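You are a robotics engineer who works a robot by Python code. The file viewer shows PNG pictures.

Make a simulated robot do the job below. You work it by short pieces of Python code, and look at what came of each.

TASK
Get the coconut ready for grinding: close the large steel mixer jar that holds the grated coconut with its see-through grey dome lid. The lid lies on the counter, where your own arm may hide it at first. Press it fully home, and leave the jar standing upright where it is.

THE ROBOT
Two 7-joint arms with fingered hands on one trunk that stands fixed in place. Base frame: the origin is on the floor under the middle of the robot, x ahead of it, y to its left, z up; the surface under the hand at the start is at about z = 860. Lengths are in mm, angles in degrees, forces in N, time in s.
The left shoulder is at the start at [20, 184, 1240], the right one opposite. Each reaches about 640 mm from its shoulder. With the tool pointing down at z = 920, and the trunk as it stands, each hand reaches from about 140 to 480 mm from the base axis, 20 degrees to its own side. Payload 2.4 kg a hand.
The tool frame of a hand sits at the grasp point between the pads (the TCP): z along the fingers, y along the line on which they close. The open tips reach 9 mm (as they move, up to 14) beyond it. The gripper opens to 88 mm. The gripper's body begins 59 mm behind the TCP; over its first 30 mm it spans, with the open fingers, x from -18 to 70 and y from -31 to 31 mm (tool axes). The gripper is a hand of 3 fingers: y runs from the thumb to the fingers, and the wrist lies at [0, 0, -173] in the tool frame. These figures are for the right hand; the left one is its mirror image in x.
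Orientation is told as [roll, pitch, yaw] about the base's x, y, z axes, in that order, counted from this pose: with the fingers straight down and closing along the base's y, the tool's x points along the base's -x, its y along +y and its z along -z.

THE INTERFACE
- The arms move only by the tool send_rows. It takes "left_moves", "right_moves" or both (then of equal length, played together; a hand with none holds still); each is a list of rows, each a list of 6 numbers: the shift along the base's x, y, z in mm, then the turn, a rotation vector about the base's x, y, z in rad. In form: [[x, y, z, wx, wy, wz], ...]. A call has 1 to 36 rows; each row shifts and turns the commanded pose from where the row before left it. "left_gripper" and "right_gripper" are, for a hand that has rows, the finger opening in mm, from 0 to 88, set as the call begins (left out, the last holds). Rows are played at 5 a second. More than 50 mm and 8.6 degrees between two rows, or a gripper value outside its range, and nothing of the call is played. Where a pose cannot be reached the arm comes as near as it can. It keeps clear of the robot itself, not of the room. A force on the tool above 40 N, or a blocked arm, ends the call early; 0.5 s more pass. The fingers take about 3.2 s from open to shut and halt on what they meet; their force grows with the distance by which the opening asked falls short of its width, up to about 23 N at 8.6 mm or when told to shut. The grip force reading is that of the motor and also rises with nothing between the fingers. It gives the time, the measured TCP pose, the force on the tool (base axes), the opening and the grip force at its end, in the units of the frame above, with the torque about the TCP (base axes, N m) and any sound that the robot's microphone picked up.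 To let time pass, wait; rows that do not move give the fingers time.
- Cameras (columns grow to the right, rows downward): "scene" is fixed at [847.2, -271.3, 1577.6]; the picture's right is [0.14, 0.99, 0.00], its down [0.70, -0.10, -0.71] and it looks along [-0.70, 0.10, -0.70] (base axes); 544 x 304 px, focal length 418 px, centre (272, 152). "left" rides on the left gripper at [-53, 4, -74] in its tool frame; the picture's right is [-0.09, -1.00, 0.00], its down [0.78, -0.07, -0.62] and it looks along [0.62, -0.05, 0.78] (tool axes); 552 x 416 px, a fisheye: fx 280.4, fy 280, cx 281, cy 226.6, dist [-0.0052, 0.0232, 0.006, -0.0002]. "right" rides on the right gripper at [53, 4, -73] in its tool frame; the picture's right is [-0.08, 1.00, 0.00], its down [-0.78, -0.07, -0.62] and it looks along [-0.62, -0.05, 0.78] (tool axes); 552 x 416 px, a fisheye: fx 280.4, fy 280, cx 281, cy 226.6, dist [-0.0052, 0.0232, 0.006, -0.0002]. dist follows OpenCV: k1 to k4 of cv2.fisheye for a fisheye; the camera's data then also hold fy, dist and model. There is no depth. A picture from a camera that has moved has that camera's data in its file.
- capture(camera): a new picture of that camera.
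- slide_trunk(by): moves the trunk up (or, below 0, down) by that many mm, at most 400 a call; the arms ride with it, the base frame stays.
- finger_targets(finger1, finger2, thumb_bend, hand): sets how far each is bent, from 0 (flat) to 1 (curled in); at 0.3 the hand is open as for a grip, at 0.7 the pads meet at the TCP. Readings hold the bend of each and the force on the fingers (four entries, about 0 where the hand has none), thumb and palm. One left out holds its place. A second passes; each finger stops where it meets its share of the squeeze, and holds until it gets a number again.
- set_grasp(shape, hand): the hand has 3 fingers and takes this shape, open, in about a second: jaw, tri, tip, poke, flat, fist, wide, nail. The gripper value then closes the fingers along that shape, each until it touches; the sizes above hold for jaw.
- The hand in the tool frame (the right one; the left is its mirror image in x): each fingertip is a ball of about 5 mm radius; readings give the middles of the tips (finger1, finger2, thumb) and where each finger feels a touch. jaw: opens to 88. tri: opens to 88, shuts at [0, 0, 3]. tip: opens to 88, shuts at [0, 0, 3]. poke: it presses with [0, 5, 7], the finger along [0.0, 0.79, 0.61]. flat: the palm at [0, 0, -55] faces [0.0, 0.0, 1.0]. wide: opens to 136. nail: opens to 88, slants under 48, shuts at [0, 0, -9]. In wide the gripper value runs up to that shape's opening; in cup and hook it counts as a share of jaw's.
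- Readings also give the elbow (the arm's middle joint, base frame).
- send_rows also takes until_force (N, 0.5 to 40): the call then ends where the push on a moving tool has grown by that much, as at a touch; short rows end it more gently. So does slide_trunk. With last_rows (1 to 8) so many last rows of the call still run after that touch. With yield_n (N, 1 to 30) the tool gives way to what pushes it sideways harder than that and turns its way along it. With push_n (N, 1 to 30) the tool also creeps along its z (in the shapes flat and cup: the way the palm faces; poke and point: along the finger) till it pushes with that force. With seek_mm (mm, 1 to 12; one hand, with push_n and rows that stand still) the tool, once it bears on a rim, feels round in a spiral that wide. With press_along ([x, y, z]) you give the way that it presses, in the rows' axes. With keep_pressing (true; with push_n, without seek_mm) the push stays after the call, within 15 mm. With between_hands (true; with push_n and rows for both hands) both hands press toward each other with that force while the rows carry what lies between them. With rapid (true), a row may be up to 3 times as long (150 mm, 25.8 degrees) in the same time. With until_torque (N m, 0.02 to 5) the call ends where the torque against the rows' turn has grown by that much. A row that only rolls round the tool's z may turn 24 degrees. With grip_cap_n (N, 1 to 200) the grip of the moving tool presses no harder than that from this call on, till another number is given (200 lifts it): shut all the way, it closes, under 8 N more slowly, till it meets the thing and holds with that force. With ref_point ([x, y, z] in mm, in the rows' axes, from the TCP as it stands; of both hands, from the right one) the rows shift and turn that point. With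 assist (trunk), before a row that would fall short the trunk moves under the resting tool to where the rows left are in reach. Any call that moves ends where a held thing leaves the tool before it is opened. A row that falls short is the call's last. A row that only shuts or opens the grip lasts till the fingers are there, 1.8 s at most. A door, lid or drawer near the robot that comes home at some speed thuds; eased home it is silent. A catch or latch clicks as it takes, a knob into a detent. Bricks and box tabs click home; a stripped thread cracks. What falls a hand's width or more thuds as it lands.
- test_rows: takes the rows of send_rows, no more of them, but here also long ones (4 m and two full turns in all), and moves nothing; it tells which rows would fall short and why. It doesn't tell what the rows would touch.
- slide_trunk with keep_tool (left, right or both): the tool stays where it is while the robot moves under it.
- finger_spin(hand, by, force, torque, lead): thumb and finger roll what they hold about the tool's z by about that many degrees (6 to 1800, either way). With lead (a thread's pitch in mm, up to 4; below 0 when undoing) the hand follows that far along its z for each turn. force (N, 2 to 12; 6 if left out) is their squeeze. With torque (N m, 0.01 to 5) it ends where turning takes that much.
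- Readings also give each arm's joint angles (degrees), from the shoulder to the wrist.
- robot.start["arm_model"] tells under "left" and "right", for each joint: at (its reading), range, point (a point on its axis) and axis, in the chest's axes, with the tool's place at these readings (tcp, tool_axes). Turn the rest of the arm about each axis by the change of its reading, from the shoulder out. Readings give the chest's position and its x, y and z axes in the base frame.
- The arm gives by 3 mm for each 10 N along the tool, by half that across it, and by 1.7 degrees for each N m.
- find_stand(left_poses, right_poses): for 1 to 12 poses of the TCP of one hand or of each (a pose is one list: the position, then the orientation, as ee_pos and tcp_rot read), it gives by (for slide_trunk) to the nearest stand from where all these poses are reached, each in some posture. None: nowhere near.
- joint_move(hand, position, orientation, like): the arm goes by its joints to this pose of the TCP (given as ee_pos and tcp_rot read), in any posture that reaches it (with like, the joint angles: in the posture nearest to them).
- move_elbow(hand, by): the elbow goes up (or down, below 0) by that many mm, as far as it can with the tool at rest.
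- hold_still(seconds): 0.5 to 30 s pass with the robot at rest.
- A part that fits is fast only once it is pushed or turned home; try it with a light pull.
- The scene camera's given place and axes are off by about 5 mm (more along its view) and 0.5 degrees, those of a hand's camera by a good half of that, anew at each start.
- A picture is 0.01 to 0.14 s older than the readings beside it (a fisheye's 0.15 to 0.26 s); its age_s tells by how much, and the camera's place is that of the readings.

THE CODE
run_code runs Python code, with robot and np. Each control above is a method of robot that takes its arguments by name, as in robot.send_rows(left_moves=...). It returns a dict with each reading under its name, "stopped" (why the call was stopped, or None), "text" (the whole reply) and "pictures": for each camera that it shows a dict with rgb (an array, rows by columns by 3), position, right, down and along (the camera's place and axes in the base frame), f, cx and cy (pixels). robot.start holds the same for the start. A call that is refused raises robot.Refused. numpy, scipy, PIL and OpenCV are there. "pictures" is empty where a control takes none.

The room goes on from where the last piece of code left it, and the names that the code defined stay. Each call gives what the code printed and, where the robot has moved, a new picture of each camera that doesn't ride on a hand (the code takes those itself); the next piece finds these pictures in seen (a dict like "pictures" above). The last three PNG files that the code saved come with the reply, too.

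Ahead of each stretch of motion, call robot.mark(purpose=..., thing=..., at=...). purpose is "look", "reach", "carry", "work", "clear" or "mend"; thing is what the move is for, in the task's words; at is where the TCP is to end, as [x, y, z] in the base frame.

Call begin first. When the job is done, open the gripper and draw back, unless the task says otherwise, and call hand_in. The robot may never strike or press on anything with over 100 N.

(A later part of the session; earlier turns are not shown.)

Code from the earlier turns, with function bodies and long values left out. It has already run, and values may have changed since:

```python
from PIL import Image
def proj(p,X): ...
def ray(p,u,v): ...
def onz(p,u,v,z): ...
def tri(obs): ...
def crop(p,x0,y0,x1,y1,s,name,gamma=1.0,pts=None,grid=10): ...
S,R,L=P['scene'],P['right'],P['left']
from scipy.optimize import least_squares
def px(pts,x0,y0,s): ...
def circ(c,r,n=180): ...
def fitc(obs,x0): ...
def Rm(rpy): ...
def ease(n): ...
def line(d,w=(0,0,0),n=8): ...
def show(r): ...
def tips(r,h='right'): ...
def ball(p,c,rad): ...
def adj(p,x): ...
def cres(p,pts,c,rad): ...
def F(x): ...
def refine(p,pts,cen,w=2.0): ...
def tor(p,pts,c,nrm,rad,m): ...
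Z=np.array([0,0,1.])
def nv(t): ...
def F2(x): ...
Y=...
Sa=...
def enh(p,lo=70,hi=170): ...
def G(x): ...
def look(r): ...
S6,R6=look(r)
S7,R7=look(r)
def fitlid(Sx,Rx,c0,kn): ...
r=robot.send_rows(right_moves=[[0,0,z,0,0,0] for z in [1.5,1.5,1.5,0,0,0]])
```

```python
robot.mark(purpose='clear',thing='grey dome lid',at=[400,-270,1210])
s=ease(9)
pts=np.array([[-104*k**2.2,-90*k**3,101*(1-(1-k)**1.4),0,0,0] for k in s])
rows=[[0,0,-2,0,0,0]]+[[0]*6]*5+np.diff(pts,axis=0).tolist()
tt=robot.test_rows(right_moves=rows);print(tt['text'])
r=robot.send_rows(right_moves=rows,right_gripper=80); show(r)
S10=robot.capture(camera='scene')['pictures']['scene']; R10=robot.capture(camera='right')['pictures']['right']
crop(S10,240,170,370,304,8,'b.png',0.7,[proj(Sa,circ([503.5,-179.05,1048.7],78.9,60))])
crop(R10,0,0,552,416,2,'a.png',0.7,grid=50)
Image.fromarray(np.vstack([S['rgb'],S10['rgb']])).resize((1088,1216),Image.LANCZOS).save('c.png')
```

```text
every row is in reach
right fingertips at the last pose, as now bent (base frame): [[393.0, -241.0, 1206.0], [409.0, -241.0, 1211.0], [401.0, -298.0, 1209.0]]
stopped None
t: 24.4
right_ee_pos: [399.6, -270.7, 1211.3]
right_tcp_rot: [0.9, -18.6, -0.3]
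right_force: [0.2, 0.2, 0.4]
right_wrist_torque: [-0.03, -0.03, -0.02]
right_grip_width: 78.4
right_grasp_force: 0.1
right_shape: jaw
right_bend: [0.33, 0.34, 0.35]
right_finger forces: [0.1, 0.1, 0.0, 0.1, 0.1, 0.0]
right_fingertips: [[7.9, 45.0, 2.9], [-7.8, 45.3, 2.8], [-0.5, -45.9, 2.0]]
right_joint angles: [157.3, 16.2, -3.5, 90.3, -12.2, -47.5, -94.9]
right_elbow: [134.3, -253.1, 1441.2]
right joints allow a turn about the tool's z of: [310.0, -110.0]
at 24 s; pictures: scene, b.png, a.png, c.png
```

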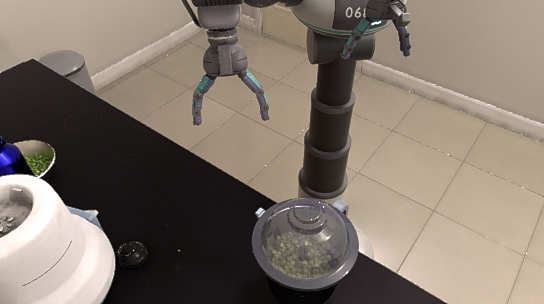

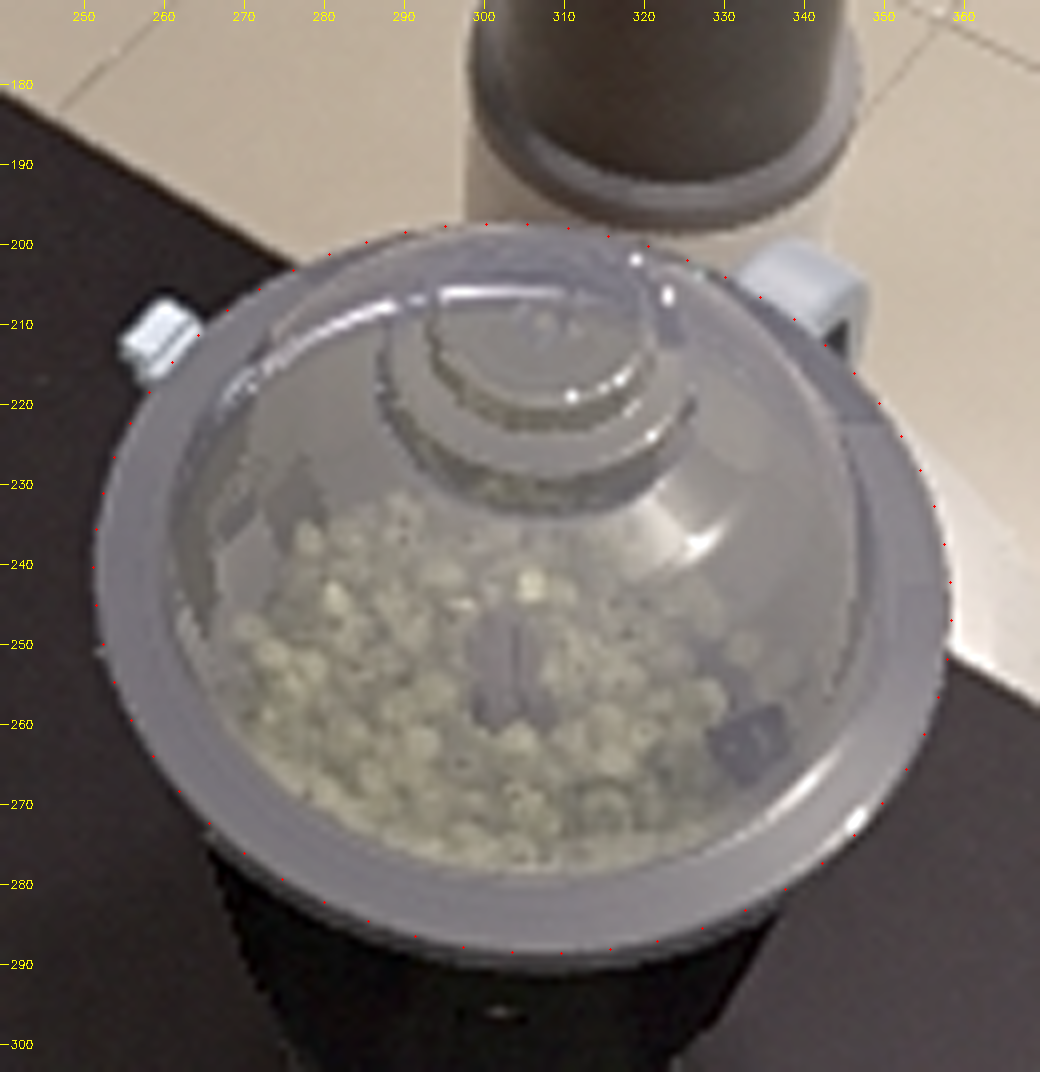

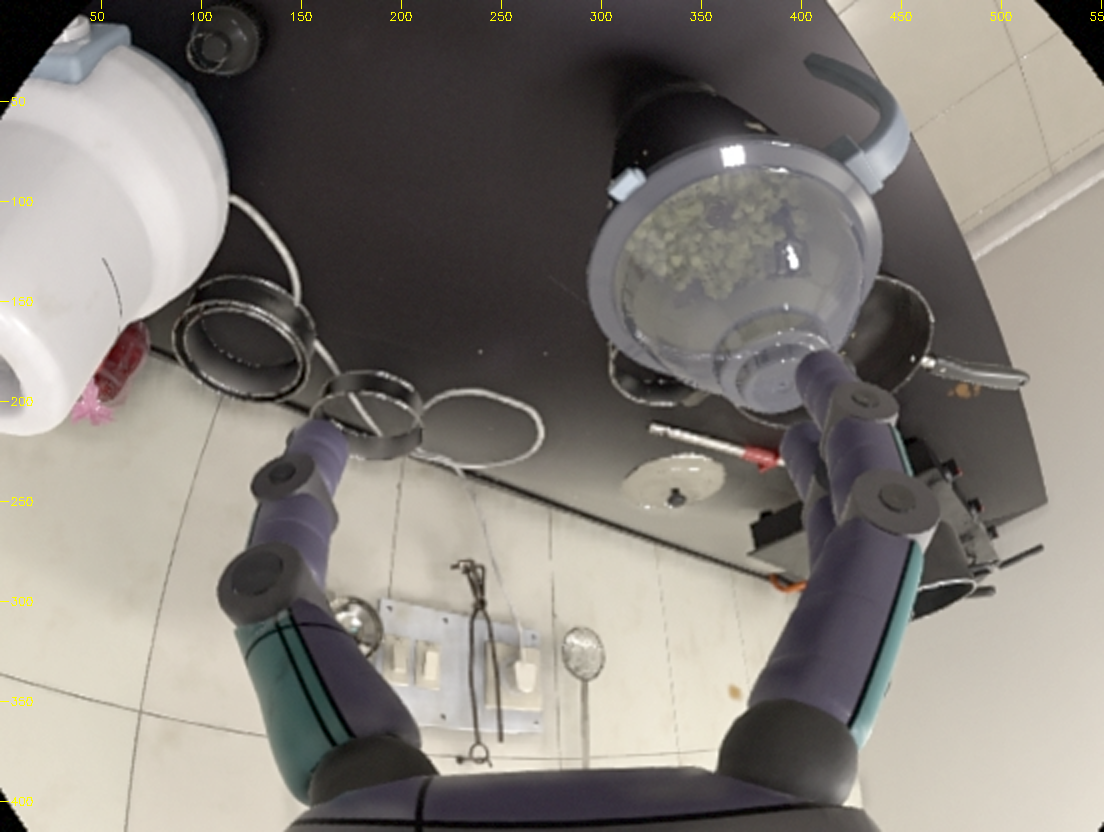

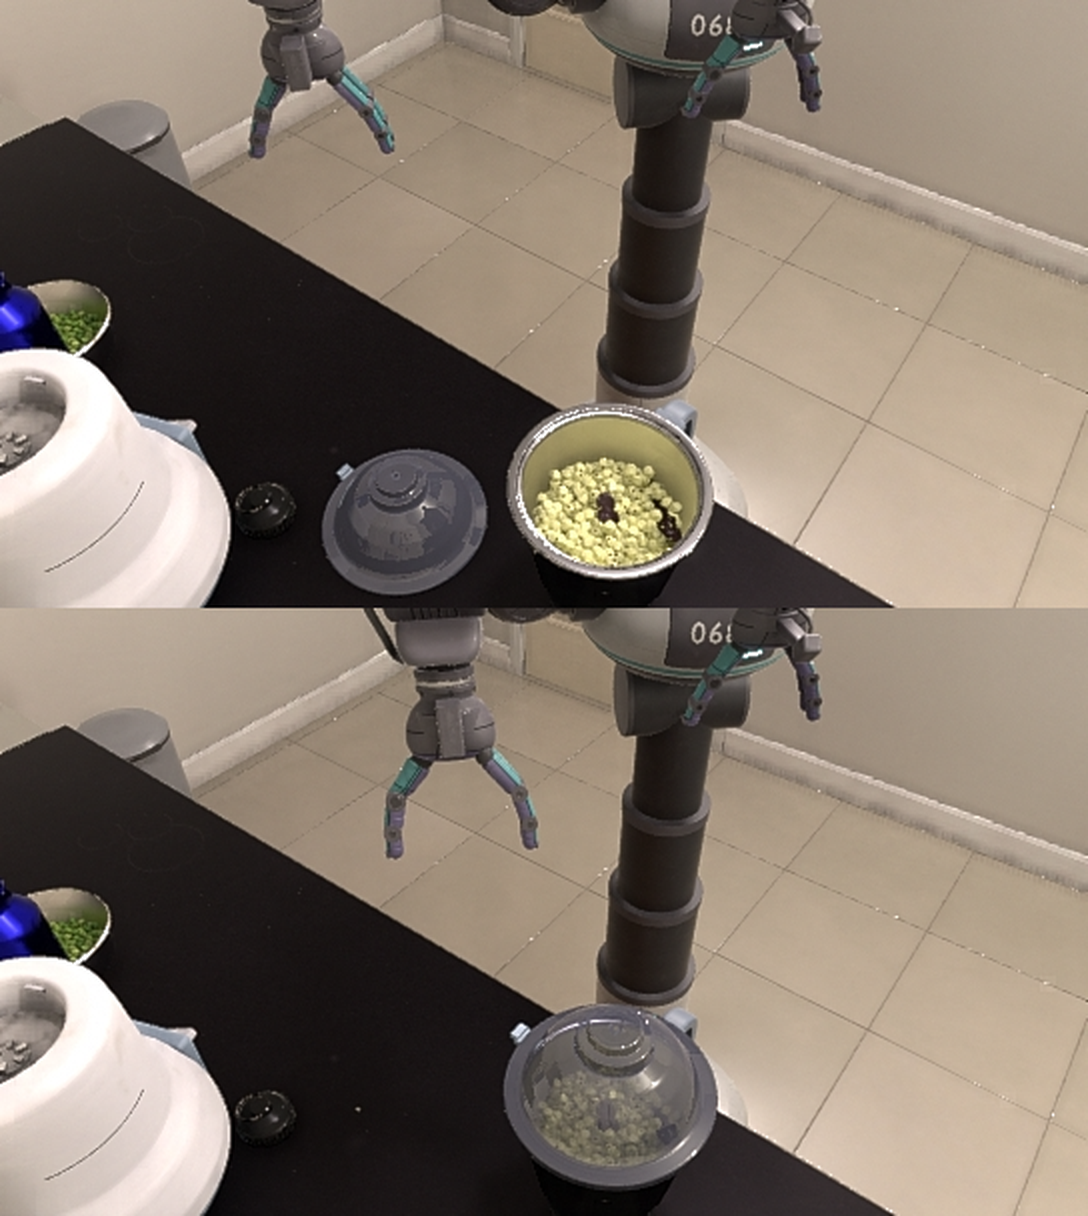

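Request:
hand_in()

```text
Handed in.
```

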